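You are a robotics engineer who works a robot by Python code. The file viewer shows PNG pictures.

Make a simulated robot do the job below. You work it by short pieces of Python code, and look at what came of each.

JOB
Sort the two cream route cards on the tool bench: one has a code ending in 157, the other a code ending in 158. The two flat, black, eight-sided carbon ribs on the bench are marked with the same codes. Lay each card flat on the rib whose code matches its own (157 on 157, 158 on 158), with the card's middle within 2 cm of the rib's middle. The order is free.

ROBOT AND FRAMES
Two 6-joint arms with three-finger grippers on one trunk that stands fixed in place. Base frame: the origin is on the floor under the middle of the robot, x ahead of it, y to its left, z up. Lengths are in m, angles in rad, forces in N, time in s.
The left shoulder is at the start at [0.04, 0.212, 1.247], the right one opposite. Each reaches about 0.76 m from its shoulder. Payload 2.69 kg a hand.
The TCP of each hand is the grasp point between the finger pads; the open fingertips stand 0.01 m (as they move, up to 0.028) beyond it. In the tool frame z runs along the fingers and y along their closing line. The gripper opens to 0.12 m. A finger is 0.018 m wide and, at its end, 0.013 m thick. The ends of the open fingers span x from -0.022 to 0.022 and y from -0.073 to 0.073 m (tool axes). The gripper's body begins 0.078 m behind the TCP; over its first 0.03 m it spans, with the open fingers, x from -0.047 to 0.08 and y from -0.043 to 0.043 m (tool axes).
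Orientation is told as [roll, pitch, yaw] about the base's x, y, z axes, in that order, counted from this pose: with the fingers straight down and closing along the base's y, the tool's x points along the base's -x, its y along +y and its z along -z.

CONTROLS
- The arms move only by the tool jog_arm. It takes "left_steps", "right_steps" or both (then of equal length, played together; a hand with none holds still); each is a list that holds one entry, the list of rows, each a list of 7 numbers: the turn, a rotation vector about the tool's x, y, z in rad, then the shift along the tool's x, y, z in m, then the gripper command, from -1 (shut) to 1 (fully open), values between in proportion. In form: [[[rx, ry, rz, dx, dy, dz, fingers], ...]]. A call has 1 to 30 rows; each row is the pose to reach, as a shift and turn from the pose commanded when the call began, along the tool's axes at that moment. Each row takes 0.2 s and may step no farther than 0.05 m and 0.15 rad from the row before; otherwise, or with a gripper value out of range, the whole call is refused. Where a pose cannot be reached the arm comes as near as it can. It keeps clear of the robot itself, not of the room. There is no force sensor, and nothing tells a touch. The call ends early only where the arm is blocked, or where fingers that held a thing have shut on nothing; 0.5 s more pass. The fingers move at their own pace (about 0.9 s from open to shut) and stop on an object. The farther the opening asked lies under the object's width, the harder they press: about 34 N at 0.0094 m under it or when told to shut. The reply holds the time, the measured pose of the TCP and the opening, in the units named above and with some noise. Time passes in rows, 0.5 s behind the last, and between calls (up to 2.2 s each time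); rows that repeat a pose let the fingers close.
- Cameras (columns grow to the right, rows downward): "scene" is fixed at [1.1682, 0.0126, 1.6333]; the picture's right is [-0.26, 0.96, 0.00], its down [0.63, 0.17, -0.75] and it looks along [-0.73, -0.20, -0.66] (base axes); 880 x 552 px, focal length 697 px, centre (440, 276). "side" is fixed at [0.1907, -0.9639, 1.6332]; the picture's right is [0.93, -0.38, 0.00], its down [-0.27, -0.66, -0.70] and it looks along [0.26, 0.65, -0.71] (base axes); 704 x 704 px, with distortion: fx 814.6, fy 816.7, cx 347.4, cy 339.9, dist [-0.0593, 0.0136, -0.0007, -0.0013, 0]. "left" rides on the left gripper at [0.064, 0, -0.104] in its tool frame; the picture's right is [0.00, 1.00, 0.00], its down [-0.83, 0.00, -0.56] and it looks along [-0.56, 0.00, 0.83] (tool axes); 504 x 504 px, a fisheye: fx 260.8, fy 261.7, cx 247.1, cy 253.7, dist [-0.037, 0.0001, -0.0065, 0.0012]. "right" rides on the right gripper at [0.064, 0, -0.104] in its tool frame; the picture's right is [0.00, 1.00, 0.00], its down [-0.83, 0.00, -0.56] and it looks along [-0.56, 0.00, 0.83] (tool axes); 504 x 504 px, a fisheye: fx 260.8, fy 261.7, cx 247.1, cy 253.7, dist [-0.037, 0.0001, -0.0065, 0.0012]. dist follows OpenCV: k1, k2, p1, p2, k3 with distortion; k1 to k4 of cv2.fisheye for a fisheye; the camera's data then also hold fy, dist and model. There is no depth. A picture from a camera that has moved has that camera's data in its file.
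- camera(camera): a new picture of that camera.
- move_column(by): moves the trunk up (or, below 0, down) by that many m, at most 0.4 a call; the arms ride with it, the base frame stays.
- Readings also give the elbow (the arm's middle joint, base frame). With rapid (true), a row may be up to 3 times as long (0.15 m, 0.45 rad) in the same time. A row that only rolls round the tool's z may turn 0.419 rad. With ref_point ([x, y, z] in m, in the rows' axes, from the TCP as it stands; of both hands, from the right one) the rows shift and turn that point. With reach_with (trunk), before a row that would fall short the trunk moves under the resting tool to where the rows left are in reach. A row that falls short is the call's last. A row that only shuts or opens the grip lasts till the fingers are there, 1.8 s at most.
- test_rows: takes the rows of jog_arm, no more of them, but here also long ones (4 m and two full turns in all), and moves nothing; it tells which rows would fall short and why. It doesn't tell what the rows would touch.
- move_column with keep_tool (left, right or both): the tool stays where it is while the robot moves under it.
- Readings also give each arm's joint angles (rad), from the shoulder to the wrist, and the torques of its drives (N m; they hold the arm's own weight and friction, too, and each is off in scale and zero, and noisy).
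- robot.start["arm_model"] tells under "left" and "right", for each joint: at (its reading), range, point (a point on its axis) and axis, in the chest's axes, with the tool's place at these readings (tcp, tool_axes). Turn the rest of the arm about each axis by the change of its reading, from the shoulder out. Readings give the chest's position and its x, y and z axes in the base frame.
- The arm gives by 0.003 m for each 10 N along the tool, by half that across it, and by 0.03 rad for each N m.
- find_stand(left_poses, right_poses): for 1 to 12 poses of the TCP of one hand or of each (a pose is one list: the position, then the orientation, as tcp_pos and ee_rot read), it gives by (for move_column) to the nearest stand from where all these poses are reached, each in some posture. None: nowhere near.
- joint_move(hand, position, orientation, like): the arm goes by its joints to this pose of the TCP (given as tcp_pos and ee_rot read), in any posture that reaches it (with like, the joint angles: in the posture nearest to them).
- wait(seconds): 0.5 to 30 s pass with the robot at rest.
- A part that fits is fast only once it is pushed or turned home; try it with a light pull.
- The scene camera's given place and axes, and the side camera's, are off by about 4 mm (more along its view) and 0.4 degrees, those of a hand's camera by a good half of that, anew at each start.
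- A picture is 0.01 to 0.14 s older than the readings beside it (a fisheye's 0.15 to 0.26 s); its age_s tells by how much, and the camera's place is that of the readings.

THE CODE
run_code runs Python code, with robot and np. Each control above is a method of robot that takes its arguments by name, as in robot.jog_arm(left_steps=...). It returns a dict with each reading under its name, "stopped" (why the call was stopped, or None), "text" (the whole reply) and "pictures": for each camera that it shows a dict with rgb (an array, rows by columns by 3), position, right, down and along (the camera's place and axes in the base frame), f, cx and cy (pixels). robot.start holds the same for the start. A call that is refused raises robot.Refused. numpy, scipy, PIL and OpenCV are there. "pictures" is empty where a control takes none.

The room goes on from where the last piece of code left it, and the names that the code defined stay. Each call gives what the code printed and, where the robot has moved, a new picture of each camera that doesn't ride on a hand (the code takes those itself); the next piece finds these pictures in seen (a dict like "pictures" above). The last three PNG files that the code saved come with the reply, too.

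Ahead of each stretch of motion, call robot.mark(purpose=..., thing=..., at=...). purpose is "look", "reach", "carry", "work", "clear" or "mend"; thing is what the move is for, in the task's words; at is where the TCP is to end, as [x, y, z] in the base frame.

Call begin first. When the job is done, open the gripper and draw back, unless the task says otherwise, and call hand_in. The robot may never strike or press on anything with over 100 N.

Request:
begin()

```text
The code runs in /workdir/runs/start0.
t: 0.0
left_tcp_pos: [0.5514, 0.2121, 1.0024]
left_ee_rot: [0.001, 0.0, 0.001]
left_width: 0.1199
left_joint angles: [1.168, 0.0, 0.0, 0.796, 0.0, -1.965, 0.0]
left_joint torques: [12.66, 1.19, -0.04, 3.45, 0.15, -0.04, -0.16]
left_elbow: [0.3212, 0.2106, 1.1564]
right_tcp_pos: [0.302, -0.3582, 1.1029]
right_ee_rot: [0.002, 0.0, 0.0]
right_width: 0.12
right_joint angles: [-0.178, 2.267, 0.0, 2.131, 2.1, -1.063, 0.483]
right_joint torques: [7.32, 7.45, -0.12, -2.26, 0.02, 0.01, -0.01]
right_elbow: [0.1032, -0.4375, 1.4275]
trunk travel left (down, up): [-0.374, 0.124]
chest position: [-0.0004, 0.0003, 1.2467]
chest axes: [[1.0, 0.0004, -0.0002], [-0.0004, 1.0, 0.0001], [0.0002, -0.0001, 1.0]]
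at 0 s; pictures: scene, side
```

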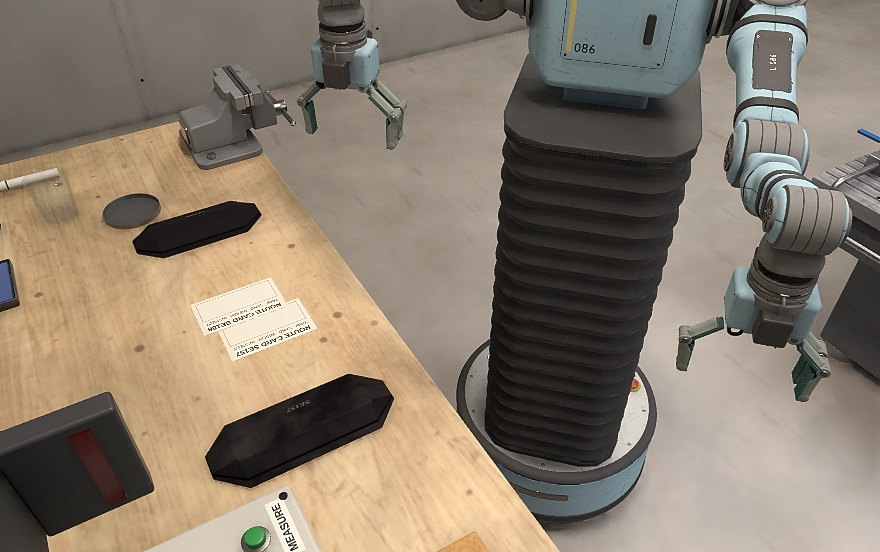

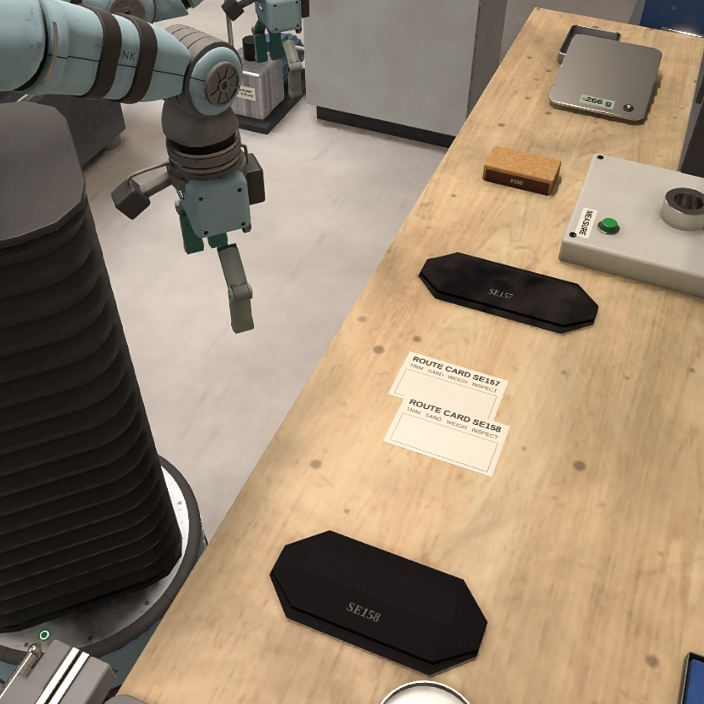

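```python
import cv2
from PIL import Image
s=robot.start
for k,v in s.items():
    if k not in('pictures','text'): print(k,v)
for c,p in s['pictures'].items():
    print(c,{k:v for k,v in p.items() if k!='rgb'})
P=s['pictures']
def crop(p,box,sc,name):
    im=Image.fromarray(np.asarray(p['rgb']).astype(np.uint8)).crop(box)
    im=im.resize((im.width*sc,im.height*sc),Image.BICUBIC); im.save(name)
crop(P['scene'],(180,265,330,375),7,'a.png')
crop(P['side'],(370,340,520,490),7,'b.png')
```

```text
stopped None
t 0.0
left_tcp_pos [0.5514, 0.2121, 1.0024]
left_ee_rot [0.001, 0.0, 0.001]
left_width 0.1199
left_joint angles [1.168, 0.0, 0.0, 0.796, 0.0, -1.965, 0.0]
left_joint torques [12.66, 1.19, -0.04, 3.45, 0.15, -0.04, -0.16]
left_elbow [0.3212, 0.2106, 1.1564]
right_tcp_pos [0.302, -0.3582, 1.1029]
right_ee_rot [0.002, 0.0, 0.0]
right_width 0.12
right_joint angles [-0.178, 2.267, 0.0, 2.131, 2.1, -1.063, 0.483]
right_joint torques [7.32, 7.45, -0.12, -2.26, 0.02, 0.01, -0.01]
right_elbow [0.1032, -0.4375, 1.4275]
trunk travel left (down, up) [-0.374, 0.124]
chest position [-0.0004, 0.0003, 1.2467]
chest axes [[1.0, 0.0004, -0.0002], [-0.0004, 1.0, 0.0001], [0.0002, -0.0001, 1.0]]
arm_model {'left': {'at': [1.16797, 0.0, 0.0, 0.79657, 0.0, -1.96454, 0.00017], 'range': [[-1.15192, 2.96706], [-0.40143, 2.56563], [0.0, 0.0], [0.03491, 2.51327], [-2.86234, 2.86234], [-2.00713, 2.00713], [-3.00197, 3.00197]], 'point': [[0.0398, 0.1475, 0.0001], [0.0398, 0.2122, 0.0001], [0.1207, 0.2122, -0.0344], [0.3203, 0.2122, -0.0893], [0.4015, 0.2122, -0.0855], [0.5515, 0.2122, -0.0232], [0.5515, 0.2122, -0.0782]], 'axis': [[0.0, -1.0, 0.0001], [0.3919, 0.0001, 0.92], [0.0, 0.0, 0.0], [0.0, -1.0, 0.0001], [-0.9234, -0.0001, -0.3839], [0.0, -1.0, 0.0001], [-0.0003, 0.0001, 1.0]], 'slides':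 [False, False, False, False, False, False, False], 'tcp': [0.5516, 0.2122, -0.2436], 'tool_axes': [[-1.0, -0.0002, -0.0003], [-0.0002, 1.0, -0.0001], [0.0003, -0.0001, -1.0]]}, 'right': {'at': [-0.17802, 2.26753, 0.0, 2.13157, 2.10015, -1.06308, 0.48415], 'range': [[-1.15192, 2.96706], [-0.40143, 2.56563], [0.0, 0.0], [0.03491, 2.51327], [-2.86234, 2.86234], [-2.00713, 2.00713], [-3.00197, 3.00197]], 'point': [[0.0398, -0.1472, 0.0001], [0.0398, -0.2119, 0.0001], [0.0497, -0.2794, 0.0557], [0.1003, -0.4367, 0.1804], [0.1766, -0.4236, 0.1555], [0.3022, -0.3573, 0.0766], [0.3022, -0.3573, 0.0216]], 'axis': [[0.0, -1.0, 0.0001], [-0.9842, 0.0, 0.1769], [0.0, 0.0, 0.0], [0.1357, 0.6418, 0.7548], [0.7732, 0.4078, -0.4857], [0.4662, -0.8847, -0.0007], [0.0002, 0.0009, -1.0]], 'slides': [False, False, False, False, False, False, False], 'tcp': [0.3022, -0.3571, -0.1438], 'tool_axes': [[-1.0, -0.0009, -0.0002], [-0.0009, 1.0, 0.0009], [0.0002, 0.0009, -1.0]]}}
scene {'position': array([1.1682, 0.0126, 1.6333]), 'right': array([-0.2625,  0.9649,  0.    ]), 'down': array([ 0.6333,  0.1723, -0.7545]), 'along': array([-0.728 , -0.198 , -0.6563]), 'f': 696.9, 'cx': 440.0, 'cy': 276.0, 'age_s': 0.107}
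right {'position': array([ 0.2403, -0.357 ,  1.2056]), 'right': array([-0.0043,  1.    ,  0.0017]), 'down': array([0.8308, 0.0026, 0.5564]), 'along': array([ 0.5564,  0.0038, -0.8309]), 'f': 260.8, 'cx': 247.1, 'cy': 253.7, 'fy': 261.7, 'dist': array([-0.037 ,  0.0001, -0.0065,  0.0012]), 'model': 'fisheye', 'age_s': 0.247}
left {'position': array([0.488 , 0.2133, 1.1068]), 'right': array([4.3e-03, 1.0e+00, 2.0e-04]), 'down': array([ 0.8318, -0.0037,  0.5551]), 'along': array([ 0.5551, -0.0023, -0.8318]), 'f': 260.8, 'cx': 247.1, 'cy': 253.7, 'fy': 261.7, 'dist': array([-0.037 ,  0.0001, -0.0065,  0.0012]), 'model': 'fisheye', 'age_s': 0.194}
side {'position': array([ 0.1907, -0.9639,  1.6332]), 'right': array([ 0.9267, -0.3757,  0.    ]), 'down': array([-0.2669, -0.6583, -0.7039]), 'along': array([ 0.2645,  0.6523, -0.7103]), 'f': 814.6, 'cx': 347.4, 'cy': 339.9, 'fy': 816.7, 'dist': array([-0.0593,  0.0136, -0.0007, -0.0013,  0.    ]), 'model': 'radial', 'age_s': 0.113}
at 0 s; pictures: a.png, b.png
```

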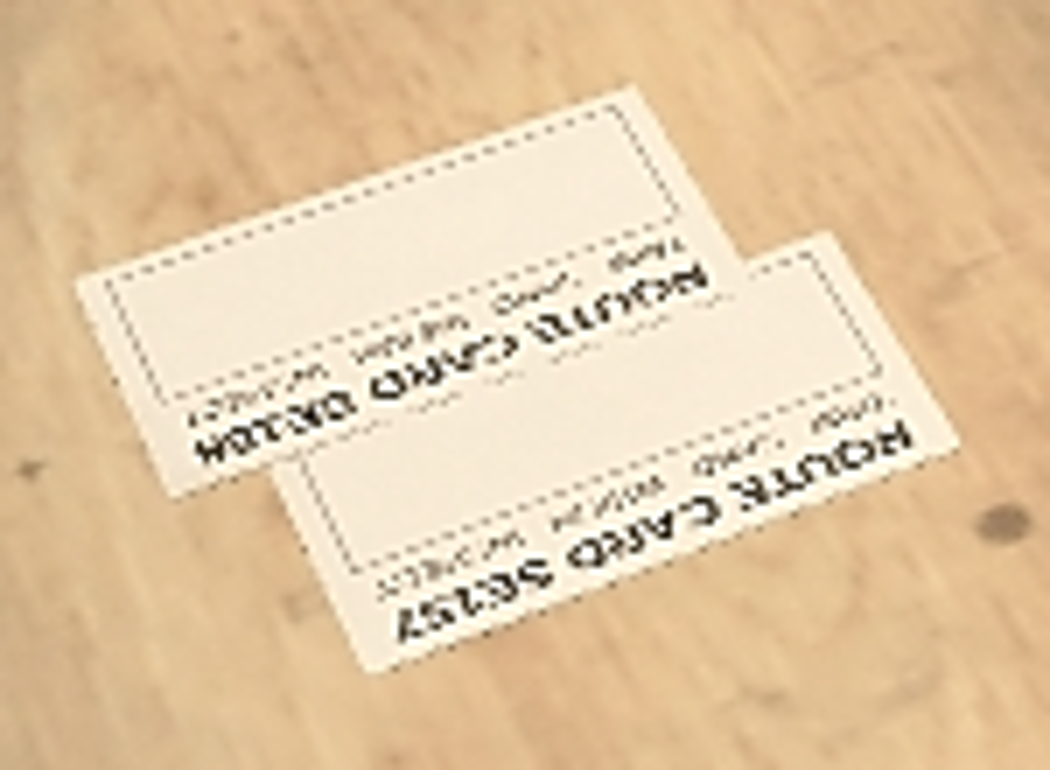

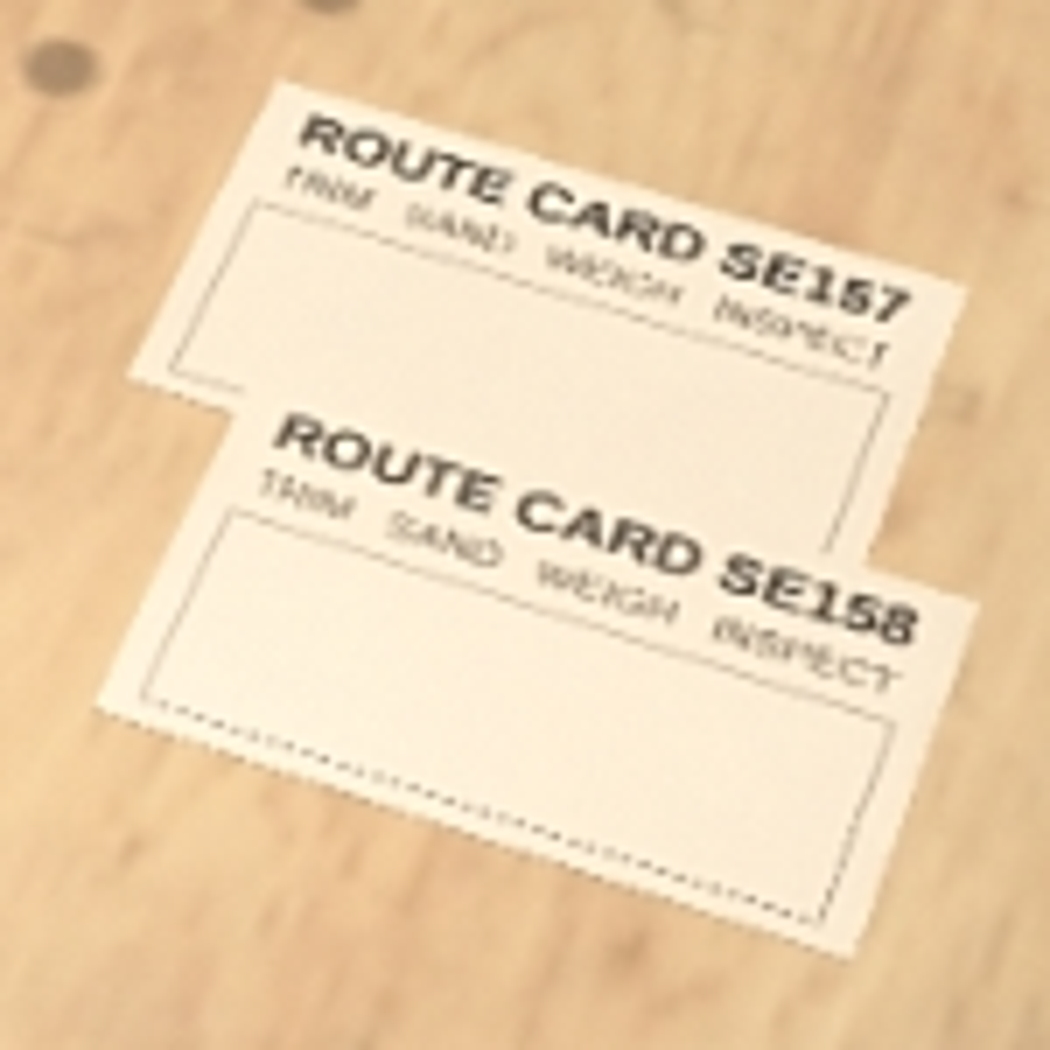

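```python
def ray(p,uv):
    K=np.array([[p['f'],0,p['cx']],[0,p.get('fy',p['f']),p['cy']],[0,0,1.]])
    pt=np.array(uv,float).reshape(1,1,2)
    if p.get('model')=='fisheye': n=cv2.fisheye.undistortPoints(pt,K,np.array(p['dist'],float))[0,0]
    elif p.get('model')=='radial': n=cv2.undistortPoints(pt,K,np.array(p['dist'],float))[0,0]
    else: n=np.array([(uv[0]-p['cx'])/p['f'],(uv[1]-p['cy'])/p['f']])
    d=n[0]*np.array(p['right'])+n[1]*np.array(p['down'])+np.array(p['along'])
    return np.array(p['position']),d/np.linalg.norm(d)
def proj(p,X):
    X=np.atleast_2d(X)-np.array(p['position'])
    c=np.stack([X@p['right'],X@p['down'],X@p['along']],1)
    K=np.array([[p['f'],0,p['cx']],[0,p.get('fy',p['f']),p['cy']],[0,0,1.]])
    if p.get('model')=='fisheye': return cv2.fisheye.projectPoints(c.reshape(-1,1,3),np.zeros(3),np.zeros(3),K,np.array(p['dist'],float))[0].reshape(-1,2)
    return cv2.projectPoints(c,np.zeros(3),np.zeros(3),K,np.array(p.get('dist',np.zeros(5)),float))[0].reshape(-1,2)
def tri(*obs):
    A=np.zeros((3,3));b=np.zeros(3);rs=[ray(p,uv) for p,uv in obs]
    for o,d in rs:
        M=np.eye(3)-np.outer(d,d);A+=M;b+=M@o
    X=np.linalg.solve(A,b)
    return X,[np.linalg.norm(np.cross(X-o,d)) for o,d in rs]
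def onz(p,uv,z):
    o,d=ray(p,uv);return o+d*(z-o[2])/d[2]
np.set_printoptions(precision=4,suppress=True)
A=lambda x,y:(180+x/7-.5,265+y/7-.5)
B=lambda x,y:(370+x/7-.5,340+y/7-.5)
prs={'158 near -y':(A(633,85),B(95,708)),'158 far -y':(A(75,280),B(852,960)),'158 far +y':(A(172,499),B(980,603)),
'157 near -y':(A(830,229),B(128,377)),'157 near+y':(A(961,446),B(279,79)),'157 far+y':(A(370,675),B(969,289))}
for k,(a,b) in prs.items(): print(k,*tri((P['scene'],a),(P['side'],b)))
Image.fromarray(np.hstack([P['left']['rgb'],P['right']['rgb']]).astype(np.uint8)).resize((1764,882),Image.BICUBIC).save('c.png')
crop(P['side'],(255,515,505,690),5,'a.png')
crop(P['scene'],(195,360,405,500),6,'b.png')
```

```text
158 near -y [ 0.438  -0.4629  0.9113] [np.float64(0.0013150508556535867), np.float64(0.0013150508556536487)]
158 far -y [ 0.527  -0.551   0.9103] [np.float64(0.0019132191871260372), np.float64(0.0019132191871260088)]
158 far +y [ 0.5804 -0.4974  0.9103] [np.float64(0.001912325869388798), np.float64(0.0019123258693888722)]
157 near -y [ 0.4708 -0.4008  0.9111] [np.float64(0.0007621548117670492), np.float64(0.0007621548117671396)]
157 near+y [ 0.5242 -0.3474  0.9105] [np.float64(0.0011216732099701985), np.float64(0.001121673209970066)]
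157 far+y [ 0.6132 -0.436   0.9094] [np.float64(0.0013323706428002352), np.float64(0.0013323706428004587)]
at 0 s; pictures: c.png, a.png, b.png
```

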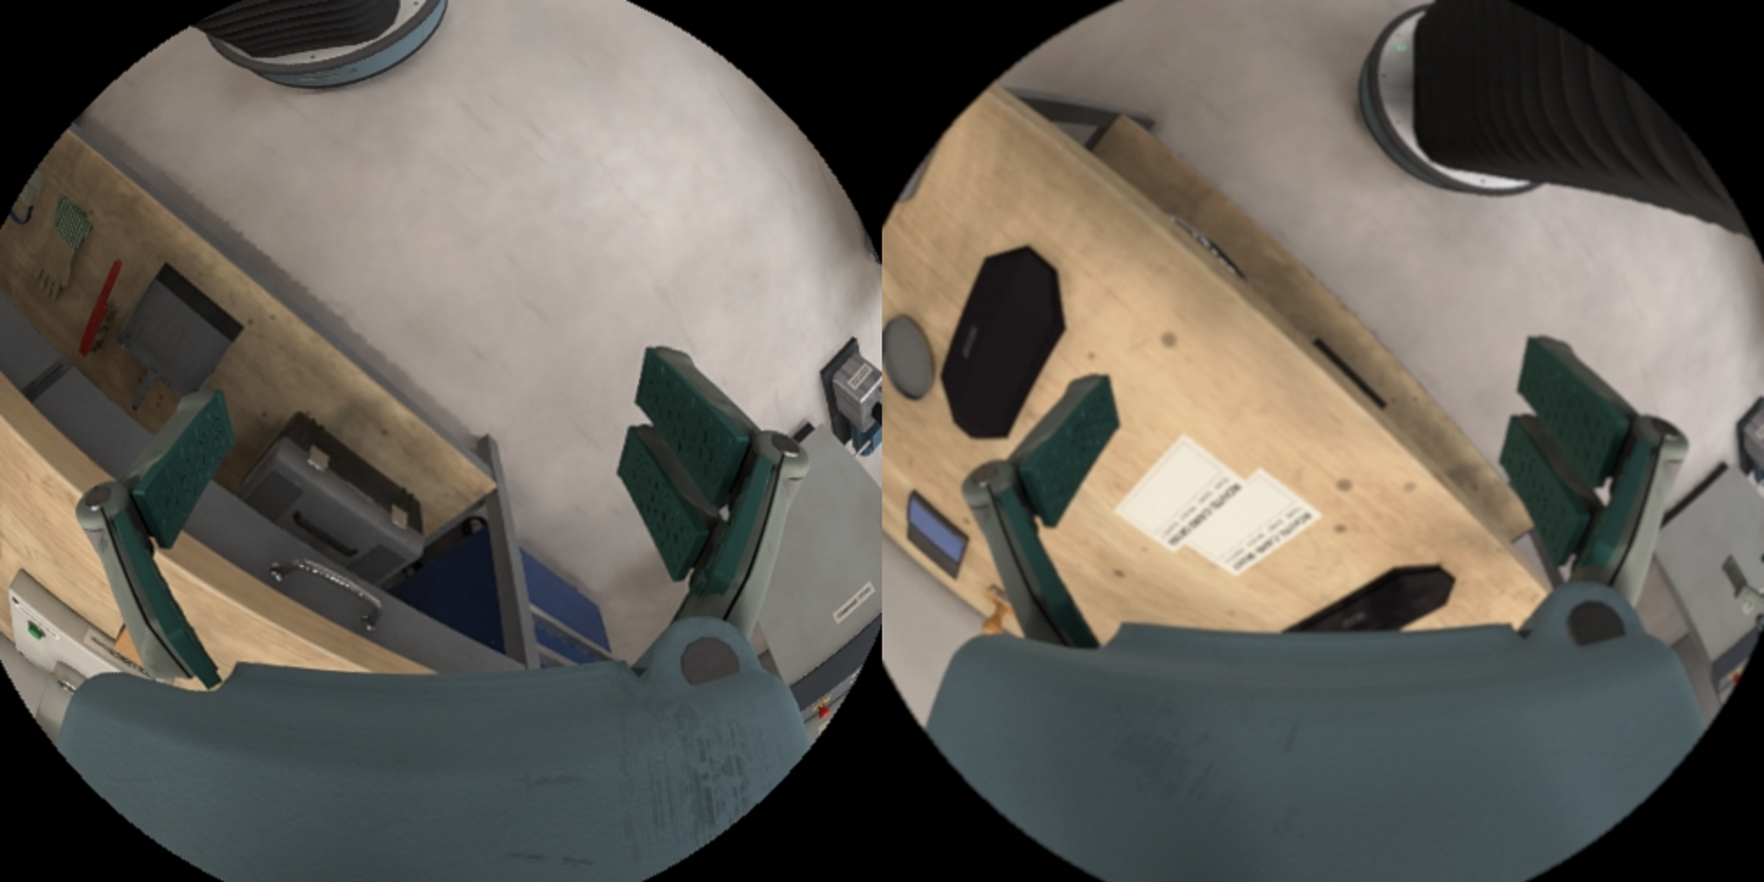

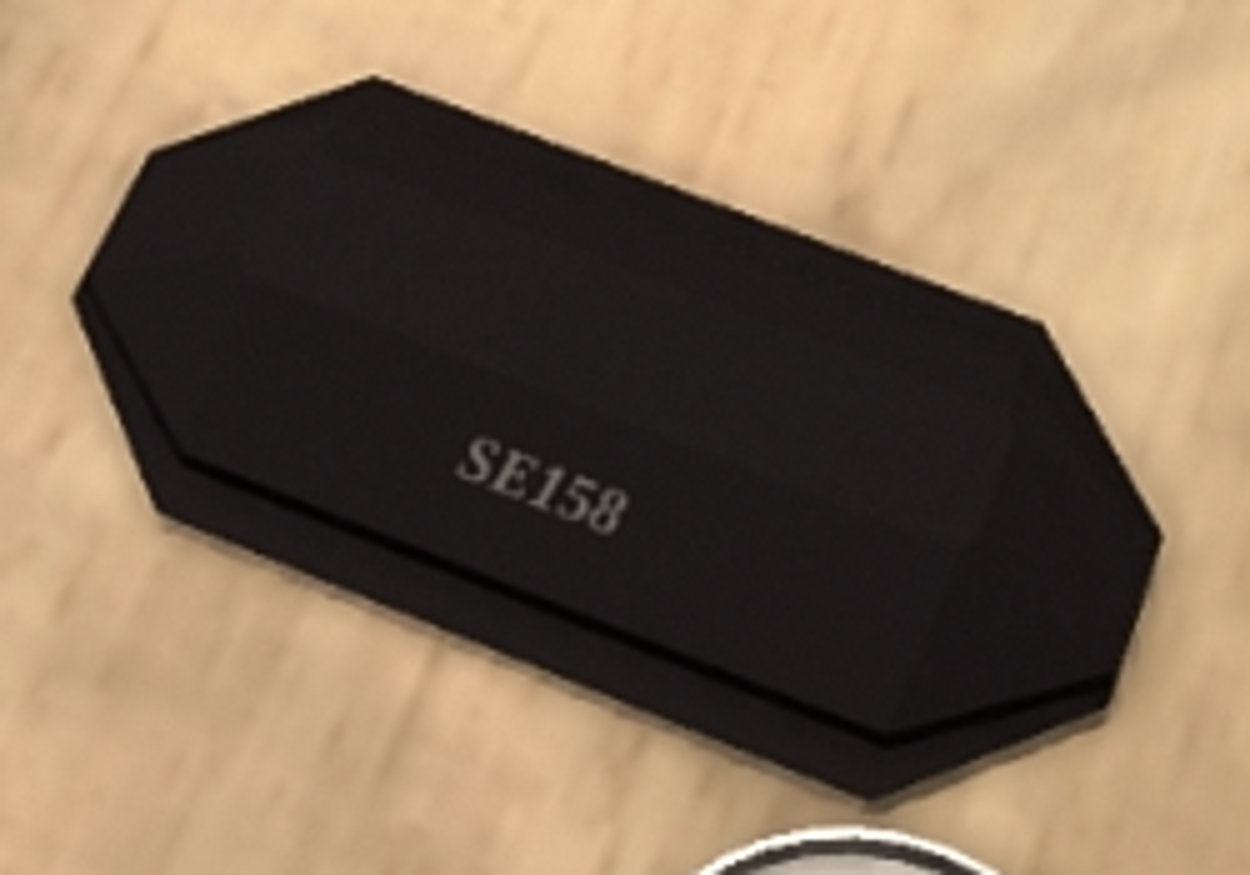

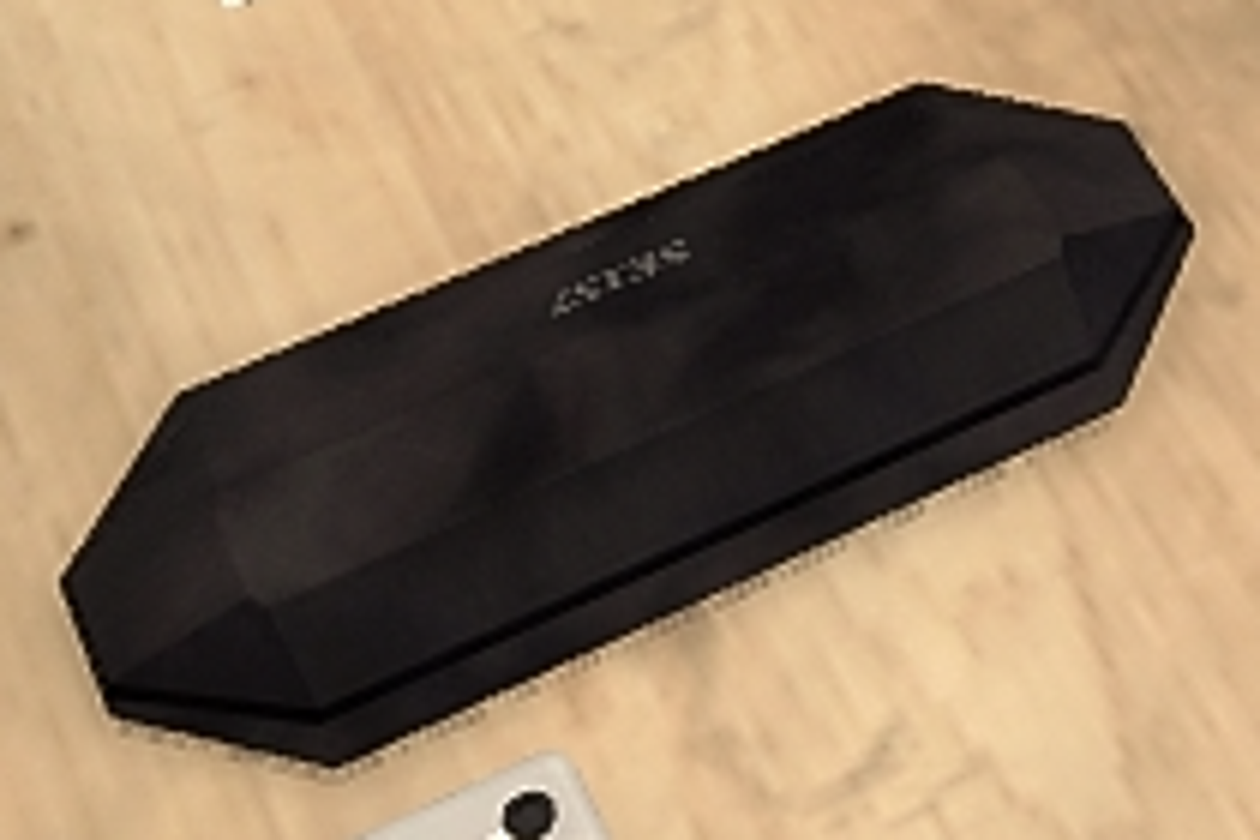

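```python
def cropg(p,box,sc,name,g=1.0):
    a=np.asarray(p['rgb']).astype(float)/255
    a=(a**g*255).astype(np.uint8)
    im=Image.fromarray(a).crop(box)
    im=im.resize((im.width*sc,im.height*sc),Image.BICUBIC); im.save(name)
cropg(P['scene'],(125,190,270,265),9,'a.png',0.5)
cropg(P['side'],(410,240,610,345),7,'b.png',0.5)
U=np.array([1,-1,0])/2**.5;V=np.array([1,1,0])/2**.5;Z=np.array([0,0,1.])
def W(u,v,z): return u*U+v*V+z*Z
def Bf(X): X=np.asarray(X);return np.array([X@U,X@V,X@Z]).T
def ortho(p,z,u0,u1,v0,v1,res=0.001):
    # rows: u decreasing, cols: v decreasing
    us=np.arange(u1,u0,-res);vs=np.arange(v1,v0,-res)
    uu,vv=np.meshgrid(us,vs,indexing='ij')
    X=uu.reshape(-1,1)*U+vv.reshape(-1,1)*V+z*Z
    q=proj(p,X).reshape(len(us),len(vs),2).astype(np.float32)
    return cv2.remap(np.asarray(p['rgb']).astype(np.uint8),q[...,0],q[...,1],cv2.INTER_CUBIC)
Image.fromarray(np.vstack([ortho(P[c],0.91,0.48,0.9,-0.45,0.55) for c in('scene','side','right')])).save('c.png')
for k,(a,b) in prs.items(): print(k,Bf(tri((P['scene'],a),(P['side'],b))[0]))
```

```text
158 near -y [ 0.637  -0.0176  0.9113]
158 far -y [ 0.7622 -0.017   0.9103]
158 far +y [0.7621 0.0587 0.9103]
157 near -y [0.6164 0.0495 0.9111]
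157 near+y [0.6163 0.125  0.9105]
157 far+y [0.7418 0.1253 0.9094]
at 0 s; pictures: a.png, b.png, c.png
```

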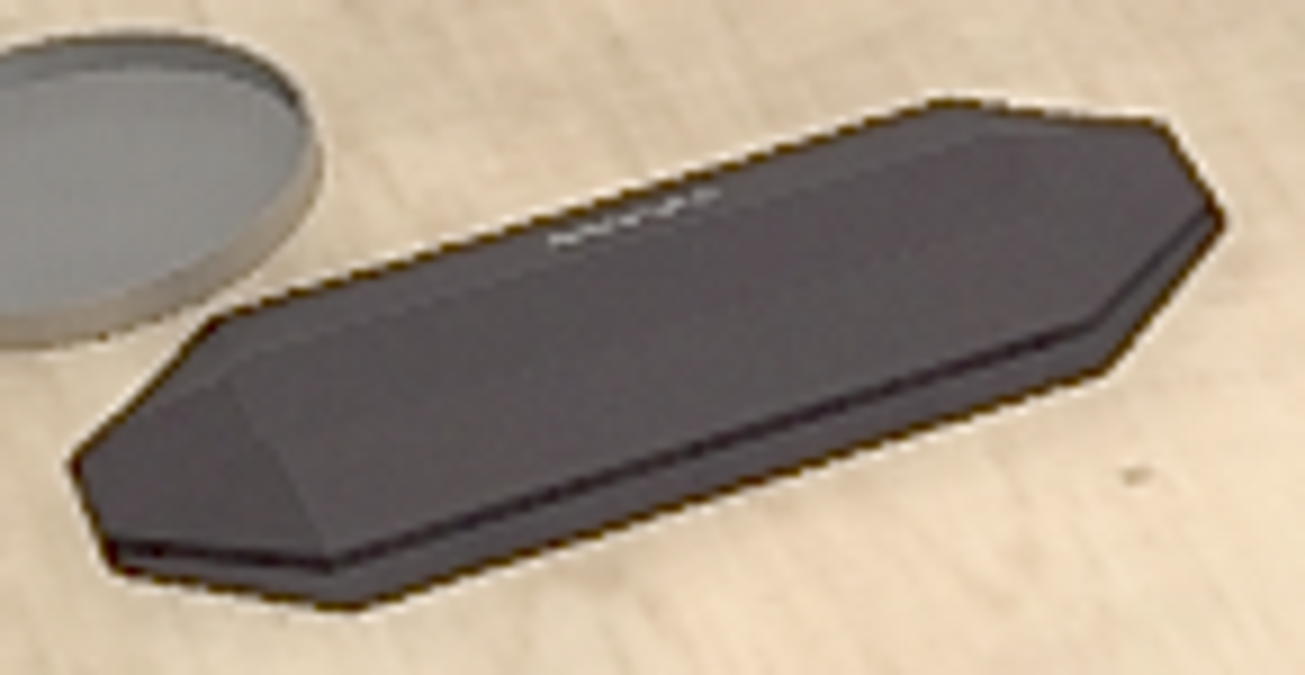

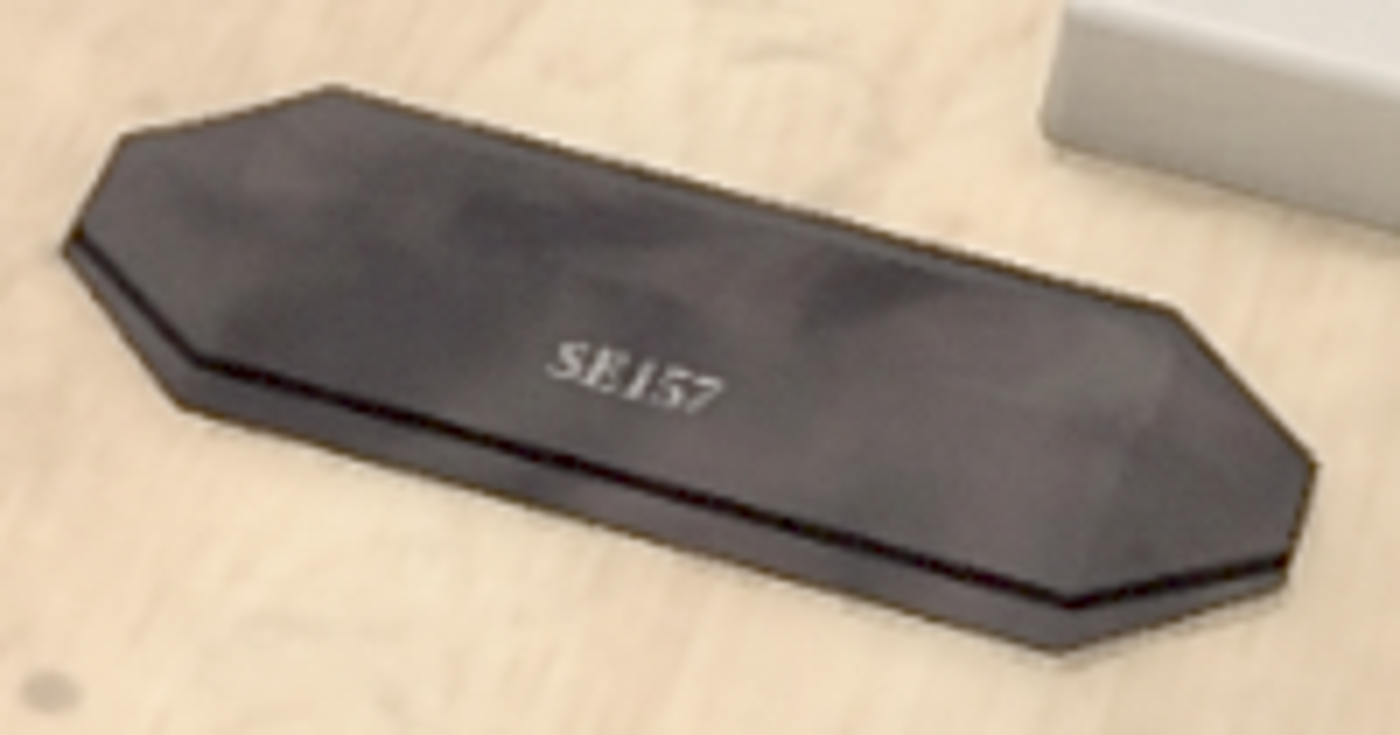

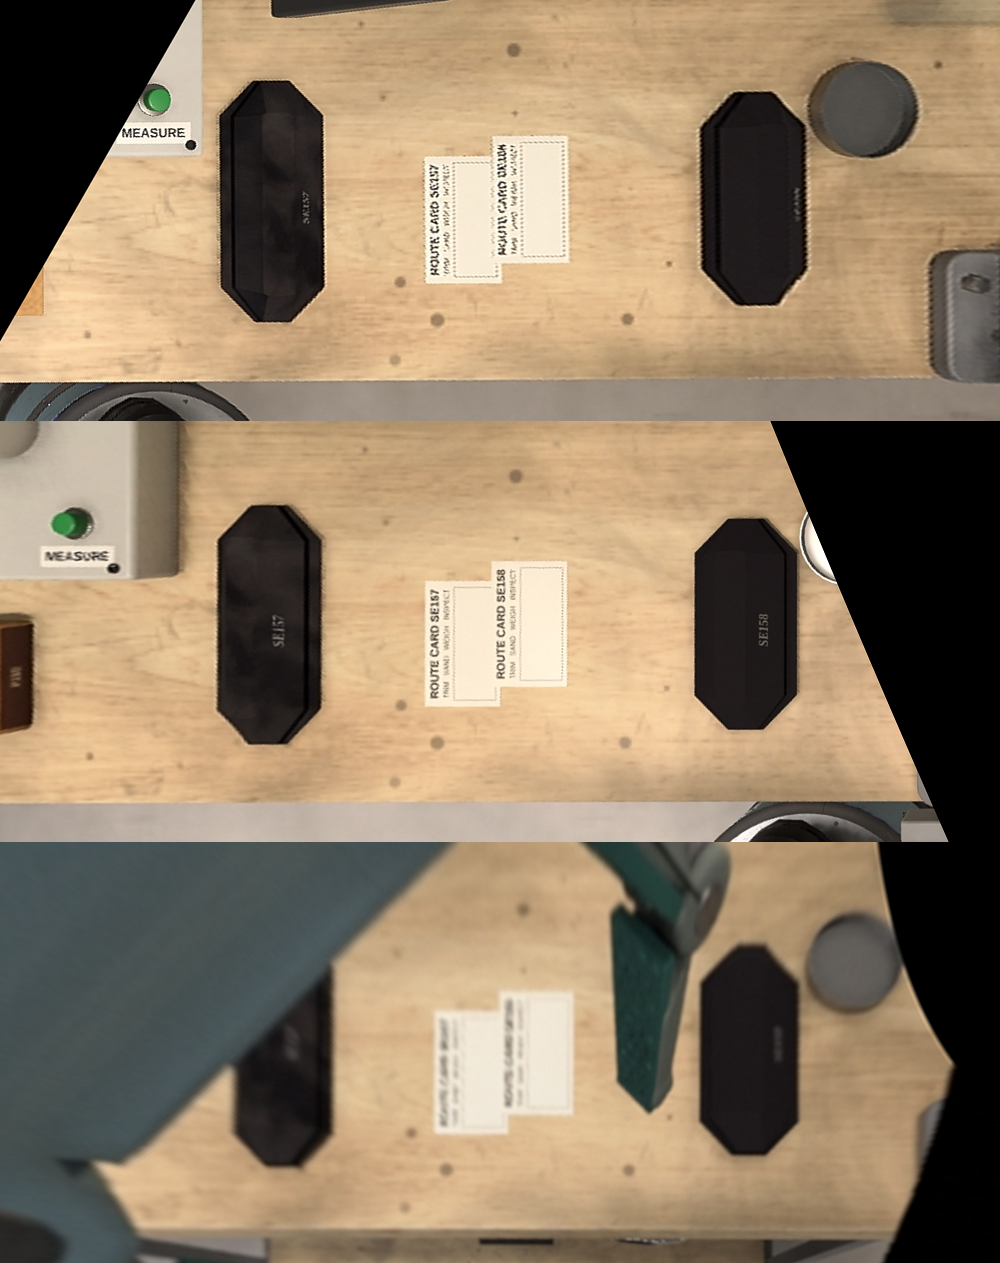

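```python
def shot(c,n=4):
    ps=[robot.camera(camera=c)['pictures'][c] for _ in range(n)]
    p=dict(ps[-1]);p['rgb']=np.mean([np.asarray(q['rgb'],float) for q in ps],0)
    for k in('position','right','down','along'): p[k]=np.mean([q[k] for q in ps],0)
    return p
P0={c:shot(c) for c in('scene','side','right')}
cropg(P0['scene'],(285,20,425,160),7,'a.png',0.7)
cropg(P0['side'],(100,130,290,345),5,'b.png',0.7)
cropg(P0['right'],(30,170,480,390),3,'c.png',0.6)
print({k:v for k,v in P0['right'].items() if k!='rgb'})
```

```text
{'position': array([ 0.2403, -0.357 ,  1.2056]), 'right': array([-0.0043,  1.    ,  0.0017]), 'down': array([0.8308, 0.0026, 0.5564]), 'along': array([ 0.5564,  0.0038, -0.8309]), 'f': 260.8, 'cx': 247.1, 'cy': 253.7, 'fy': 261.7, 'dist': array([-0.037 ,  0.0001, -0.0065,  0.0012]), 'model': 'fisheye', 'age_s': 0.247}
at 0 s; pictures: a.png, b.png, c.png
```

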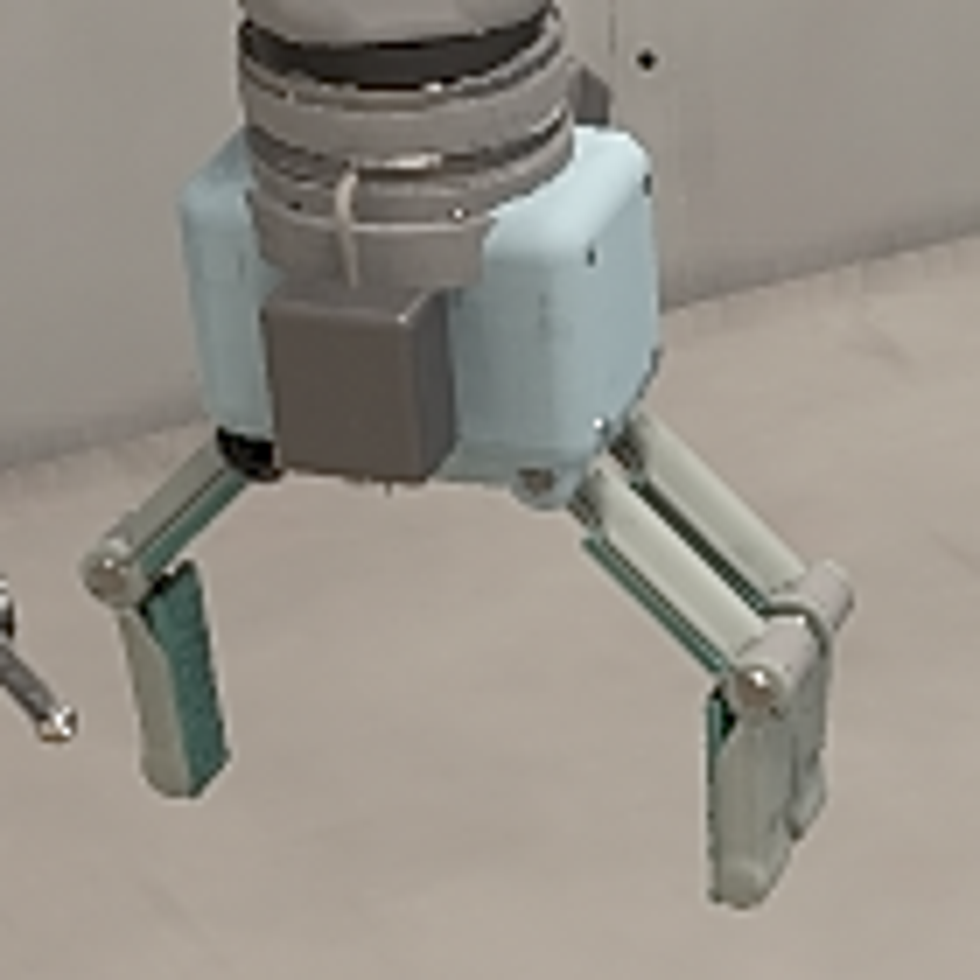

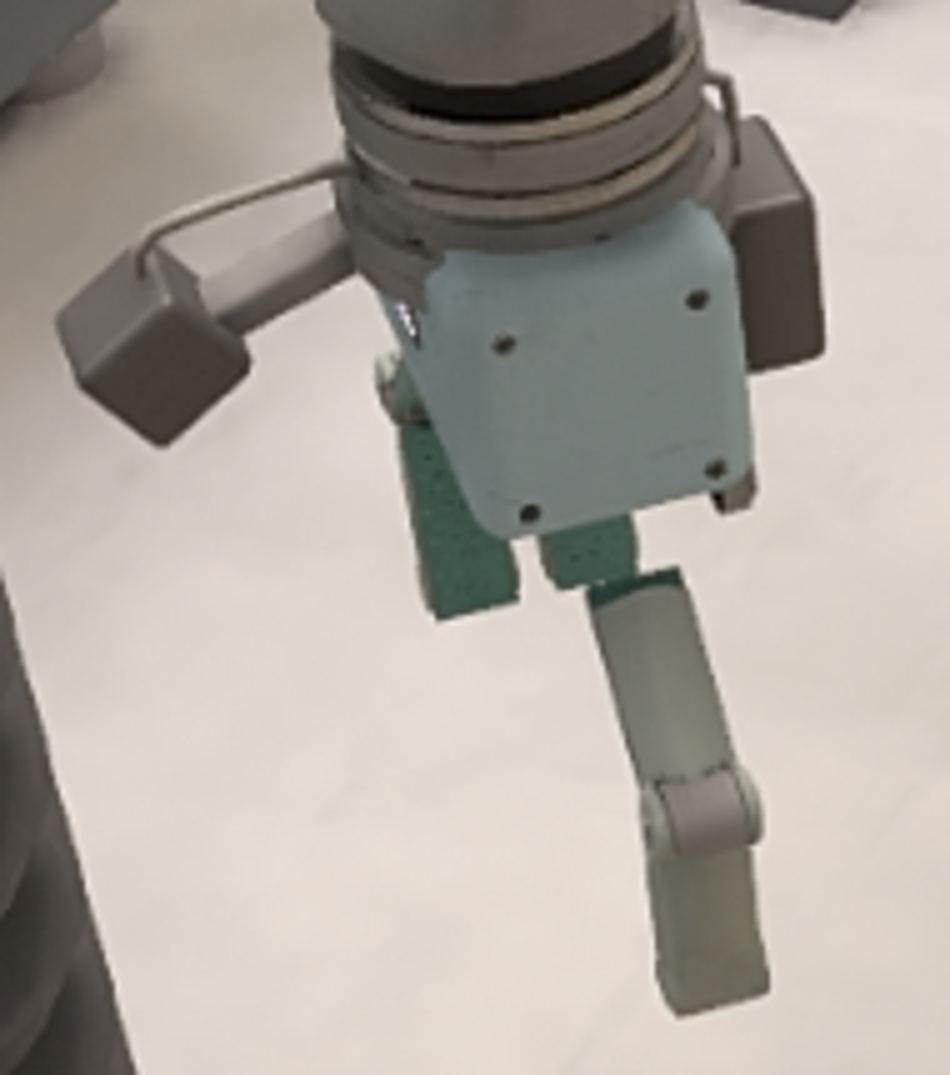

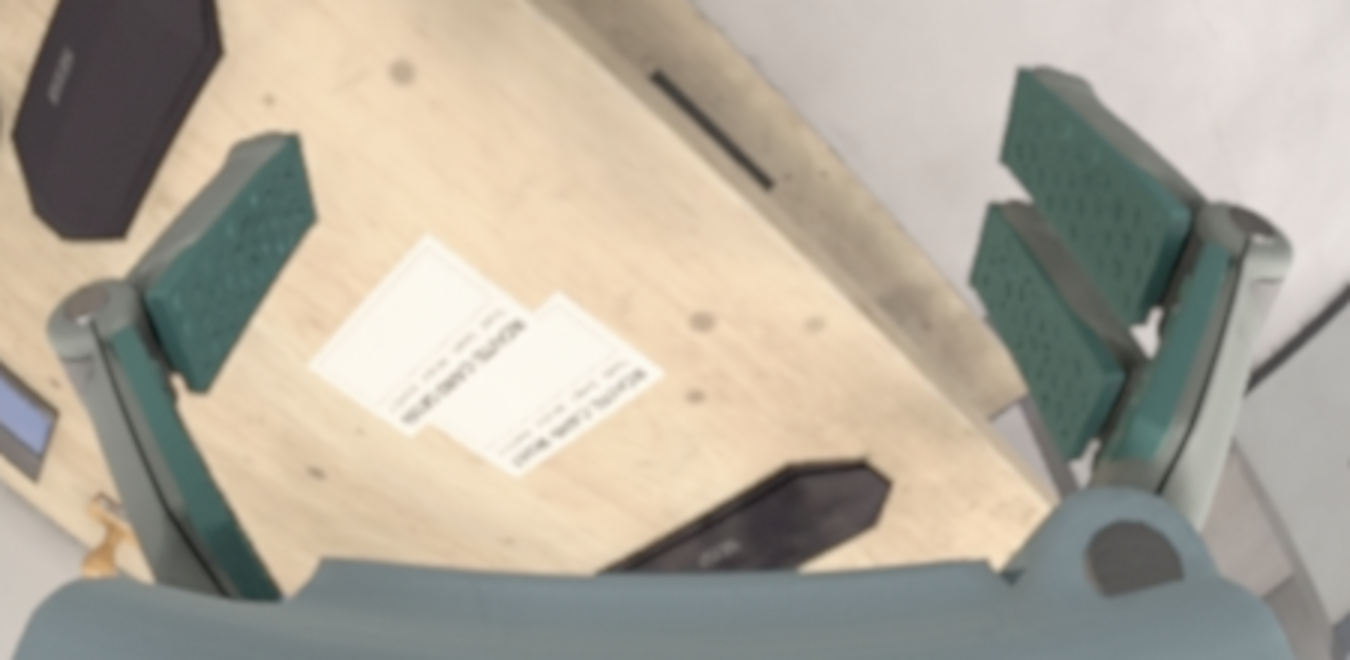

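```python
from scipy.spatial.transform import Rotation as Rot
from scipy.optimize import least_squares
from scipy import ndimage as ndi
def knot(p,u,v,z=0.91,r=0.016,res=0.0004):
    for _ in range(2):
        im=ortho(p,z,u-r,u+r,v-r,v+r,res).astype(float).mean(2)
        g=ndi.gaussian_filter(im,0.002/res)
        i,j=np.unravel_index(np.argmin(g),g.shape)
        bg=np.median(g);th=(bg+g.min())/2
        lab,_=ndi.label(g<th);m=(lab==lab[i,j])*(th-g)
        i,j=ndi.center_of_mass(m);u,v=u+r-i*res,v+r-j*res
    return proj(p,W(u,v,z))[0]
kn={'k1':(0.579,0.113),'k2':(0.617,0.149),'k3':(0.54,0.155),'k4':(0.58,-0.076),'k5':(0.847,0.035),'k6':(0.635,-0.118),'k7':(0.565,0.461)}
obs=[]
for k,(u,v) in kn.items():
    for c in('scene','side','right'):
        if c=='right' and k=='k7': continue
        d=-0.006 if c=='right' else 0
        uv=knot(P0[c],u+d,v+d,r=0.008 if k=='k6' else 0.014);obs.append((c,k,uv));print(k,c,uv,Bf(onz(P0[c],uv,.91)))
C=lambda x,y:(30+x/3-.5,170+y/3-.5)
rc={'158 near -y':C(428,234),'158 far -y':C(308,365),'158 far +y':C(411,438),'157 near -y':C(558,291),'157 near+y':C(665,374),'157 far+y':C(519,478)}
for k,(a,b) in prs.items(): obs+= [('scene',k,a),('side',k,b),('right',k,rc[k])]
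views={c:(c,P0[c]) for c in P0}
def adj(p,x):
    q=dict(p);M=np.stack([p['right'],p['down'],p['along']],1)
    q['position']=p['position']+M@x[:3];M=M@Rot.from_rotvec(x[3:6]).as_matrix()
    q['right'],q['down'],q['along']=M.T;return q
def bundle(obs,views,fixed=[],verbose=True):
    names=sorted({o[1] for o in obs});ci={'scene':0,'side':1,'right':2}
    x0=np.zeros(19+2*len(names));x0[18]=0.91
    for i,n in enumerate(names):
        o=[o for o in obs if o[1]==n][0];x0[19+2*i:21+2*i]=Bf(onz(views[o[0]][1],o[2],0.91))[:2]
    def f(x):
        Q={k:adj(p,x[6*ci[c]:6*ci[c]+6]) for k,(c,p) in views.items()};r=[]
        for k,n,uv in obs:
            i=names.index(n);r+=list((proj(Q[k],W(*x[19+2*i:21+2*i],x[18]))[0]-uv)/0.4)
        for k,X,uv in fixed: r+=list((proj(Q[k],X)[0]-uv)/1.0)
        for c,i in ci.items():
            sg=np.array([.003,.003,.005,.005,.005,.005])*(0.6 if c=='right' else 1)
            r+=list(x[6*i:6*i+6]/sg)
        return np.array(r)
    so=least_squares(f,x0,x_scale=0.001,loss='soft_l1',f_scale=2);x=so.x
    cov=np.linalg.inv(so.jac.T@so.jac)
    print('z',x[18],'+-',cov[18,18]**.5,'rms',np.sqrt(np.mean(so.fun**2)));print(x[:18].reshape(3,6))
    pts={n:x[19+2*i:21+2*i] for i,n in enumerate(names)}
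    if verbose: print(pts)
    return {c:x[6*i:6*i+6] for c,i in ci.items()},x[18],pts
cal,zb,pts=bundle(obs,views)
R0=np.diag([-1.,1,-1])
def Rt(th,psi=0):
    th=np.radians(th);M=np.stack([-V,-np.sin(th)*U-np.cos(th)*Z,np.cos(th)*U-np.sin(th)*Z],1)
    return Rot.from_euler('z',psi,degrees=True).as_matrix()@M
def rpy(R): return Rot.from_matrix(R@R0.T).as_euler('xyz')
def fromrpy(a): return Rot.from_euler('xyz',a).as_matrix()@R0
am=s['arm_model']['right']
def fk(q,chest=np.array([0,0,1.2467]),full=False):
    R=np.eye(3);t=np.zeros(3);js=[]
    for i in range(7):
        a=np.array(am['axis'][i]);p=np.array(am['point'][i]);js.append(R@p+t+chest)
        if not a.any(): continue
        Ri=Rot.from_rotvec(a/np.linalg.norm(a)*(q[i]-am['at'][i])).as_matrix()
        t=R@(p-Ri@p)+t;R=R@Ri
    out=(R@np.array(am['tcp'])+t+chest,R@np.array(am['tool_axes']).T)
    return out+(np.array(js),) if full else out
rg=np.array(am['range']);idx=[0,1,3,4,5,6]
def ik(p,R,q0,cz=1.2467):
    def f(x):
        q=np.zeros(7);q[idx]=x;pp,RR=fk(q,np.array([0,0,cz]))
        return np.r_[pp-p,0.3*Rot.from_matrix(RR@R.T).as_rotvec()]
    so=least_squares(f,np.clip(np.array(q0)[idx],rg[idx,0]+1e-4,rg[idx,1]-1e-4),bounds=(rg[idx,0],rg[idx,1]),max_nfev=60)
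    q=np.zeros(7);q[idx]=so.x;return q,np.linalg.norm(so.fun)
def allik(p,R,cz=1.2467,n=14):
    out=[];rs=np.random.RandomState(0)
    for i in range(n):
        q,e=ik(p,R,am['at'] if i==0 else rs.uniform(rg[:,0],rg[:,1]),cz)
        if e<1e-3 and not any(np.abs(q-o).max()<0.05 for o in out): out.append(q)
    return out
for nm,(u,v,z,th) in {'press158':(0.73,0.02,0.935,90),'press158 60':(0.72,0.02,0.935,60),'end':(0.57,0.02,0.935,90),'pinch':(0.475,0.02,0.91,0),'pinch157':(0.475,0.09,0.91,0),'pl158':(0.64,-0.2,0.98,30),'pl157':(0.64,0.28,0.98,30)}.items():
    print(nm,[(q,Bf(fk(q,full=True)[2][3])) for q in allik(W(u,v,z),Rt(th))])
```

```text
k1 scene [337.0918 314.5909] [0.5803 0.1132 0.91  ]
k1 side [378.2717 349.2067] [0.5787 0.1133 0.91  ]
k1 right [263.6605 276.8545] [0.5727 0.1041 0.91  ]
k2 scene [323.1708 339.2801] [0.6179 0.1501 0.91  ]
k2 side [416.3851 338.4455] [0.6158 0.1493 0.91  ]
k2 right [261.5758 301.7018] [0.6092 0.1391 0.91  ]
k3 scene [373.5592 322.6877] [0.5407 0.1555 0.91  ]
k3 side [361.9698 318.7254] [0.5396 0.1557 0.91  ]
k3 right [300.9178 277.9969] [0.5351 0.1455 0.91  ]
k4 scene [290.9359 245.57  ] [ 0.5812 -0.0769  0.91  ]
k4 side [315.1939 463.6226] [ 0.5786 -0.0745  0.91  ]
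k4 right [163.676  193.6203] [ 0.5719 -0.0785  0.91  ]
k5 scene [139.1251 348.0516] [0.8503 0.0368 0.91  ]
k5 side [579.0874 465.3486] [0.8452 0.0347 0.91  ]
k5 right [134.9706 327.2633] [0.8327 0.027  0.91  ]
k6 scene [250.583  242.3926] [ 0.6368 -0.1186  0.91  ]
k6 side [346.4481 510.6853] [ 0.6333 -0.1163  0.91  ]
k6 right [119.1004 202.9747] [ 0.6252 -0.1192  0.91  ]
k7 scene [468.8225 491.8209] [0.5654 0.4629 0.91  ]
k7 side [453.0666 195.186 ] [0.5649 0.4607 0.91  ]
z 0.9007409077054703 +- 0.002713840423300908 rms 0.4945813917345952
[[-0.0007  0.0016  0.0051 -0.0045  0.0036  0.0031]
 [-0.0012  0.0028 -0.005  -0.0036 -0.0006 -0.0004]
 [ 0.0011  0.0013 -0.0011  0.0003  0.0018 -0.0031]]
{'157 far+y': array([0.7408, 0.125 ]), '157 near -y': array([0.6142, 0.0489]), '157 near+y': array([0.6145, 0.1247]), '158 far +y': array([0.7611, 0.0579]), '158 far -y': array([ 0.7609, -0.0183]), '158 near -y': array([ 0.6346, -0.0182]), 'k1': array([0.5773, 0.1127]), 'k2': array([0.6149, 0.1492]), 'k3': array([0.5378, 0.1554]), 'k4': array([ 0.5772, -0.0768]), 'k5': array([0.8471, 0.034 ]), 'k6': array([ 0.6326, -0.1189]), 'k7': array([0.5635, 0.4626])}
press158 []
press158 60 [(array([ 0.6746,  0.533 ,  0.    ,  1.2086,  0.1525, -1.4809, -1.0169]), array([ 0.4101, -0.1002,  1.0669]))]
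end []
pinch [(array([-0.3716, -0.1769,  0.    ,  1.8174, -1.8758, -0.7511,  0.1891]), array([ 0.0857, -0.1411,  0.9679])), (array([-0.3718, -0.1768,  0.    ,  1.8174,  1.2658,  0.751 , -2.9524]), array([ 0.0857, -0.1411,  0.9679]))]
pinch157 [(array([-0.2042, -0.3199,  0.    ,  1.6422, -2.0282, -0.7725,  0.1961]), array([ 0.0921, -0.0773,  0.9687])), (array([-0.2044, -0.3199,  0.    ,  1.6423,  1.1135,  0.7724, -2.9455]), array([ 0.0921, -0.0773,  0.9687]))]
pl158 []
pl157 [(array([ 0.8721, -0.196 ,  0.    ,  0.835 ,  2.1365,  1.1057,  2.6455]), array([0.3059, 0.0869, 1.083 ])), (array([ 0.8724, -0.1959,  0.    ,  0.8345, -1.0052, -1.1056, -0.4958]), array([0.306 , 0.087 , 1.0831]))]
at 0 s; pictures: none, as the robot has not moved
```

```python
def tipP(u,v,z,th,psi=0,d=0.027):
    R=Rt(th,psi);return W(u,v,z)-d*R[:,2],R
for cz in(1.29,1.33,1.365):
    print('cz',cz)
    for nm,a in {'p158 80':(0.70,0.02,0.9,80),'p158 70':(0.70,0.02,0.9,70),'p158 60':(0.70,0.02,0.9,60),'p157 70':(0.68,0.087,0.9,70),'p157 60':(0.68,0.087,0.9,60),'end70':(0.54,0.02,0.9,70),'pinch':(0.495,0.0,0.9,0),'prepinch':(0.46,0.0,0.9,0),'pinch157':(0.495,0.06,0.9,0),'pl158 15':(0.65,-0.2,0.945,15),'pl158 30':(0.66,-0.2,0.97,30),'rel158':(0.62,-0.2,0.93,45),'pl157':(0.66,0.28,0.97,30),'rel157':(0.63,0.28,0.93,45)}.items():
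        print('  ',nm,[q.round(2) for q in allik(*tipP(*a),cz,n=6) if abs(q[6])<2.3])
```

```text
cz 1.29
   p158 80 []
   p158 70 []
   p158 60 []
   p157 70 []
   p157 60 []
   end70 []
   pinch [array([-0.37, -0.12,  0.  ,  1.59, -2.02, -0.84,  0.48])]
   prepinch [array([-0.44, -0.2 ,  0.  ,  1.61, -2.15, -0.85,  0.55])]
   pinch157 [array([-0.23, -0.23,  0.  ,  1.45, -2.12, -0.87,  0.46])]
   pl158 15 [array([-0.71,  1.  ,  0.  ,  1.82, -0.77, -0.98,  0.5 ])]
   pl158 30 []
   rel158 []
   pl157 [array([ 0.87, -0.19,  0.  ,  0.67, -1.08, -1.02, -0.33])]
   rel157 [array([ 0.91, -0.18,  0.  ,  0.65, -0.78, -1.13, -0.49])]
cz 1.33
   p158 80 []
   p158 70 []
   p158 60 []
   p157 70 []
   p157 60 []
   end70 []
   pinch [array([-0.29, -0.1 ,  0.  ,  1.34, -2.12, -0.93,  0.67])]
   prepinch [array([-0.36, -0.17,  0.  ,  1.37, -2.21, -0.96,  0.71])]
   pinch157 [array([-0.15, -0.2 ,  0.  ,  1.2 , -2.19, -0.97,  0.64])]
   pl158 15 [array([-0.58,  0.81,  0.  ,  1.65, -0.93, -0.82,  0.48])]
   pl158 30 [array([-0.83,  1.32,  0.  ,  1.86, -0.33, -0.94,  0.55])]
   rel158 []
   pl157 []
   rel157 []
cz 1.365
   p158 80 []
   p158 70 []
   p158 60 []
   p157 70 []
   p157 60 []
   end70 []
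   pinch [array([-0.2 , -0.09,  0.  ,  1.08, -2.2 , -1.03,  0.84])]
   prepinch [array([-0.27, -0.15,  0.  ,  1.11, -2.27, -1.07,  0.85]), array([-0.27, -0.15,  0.  ,  1.11,  0.88,  1.07, -2.29])]
   pinch157 [array([-0.04, -0.17,  0.  ,  0.9 , -2.25, -1.1 ,  0.82])]
   pl158 15 [array([-0.48,  0.7 ,  0.  ,  1.47, -1.1 , -0.71,  0.56])]
   pl158 30 [array([-0.63,  1.05,  0.  ,  1.73, -0.38, -0.81,  0.28])]
   rel158 [array([-0.68,  1.12,  0.  ,  1.78, -0.01, -0.79,  0.1 ])]
   pl157 []
   rel157 []
at 0 s; pictures: none, as the robot has not moved
```

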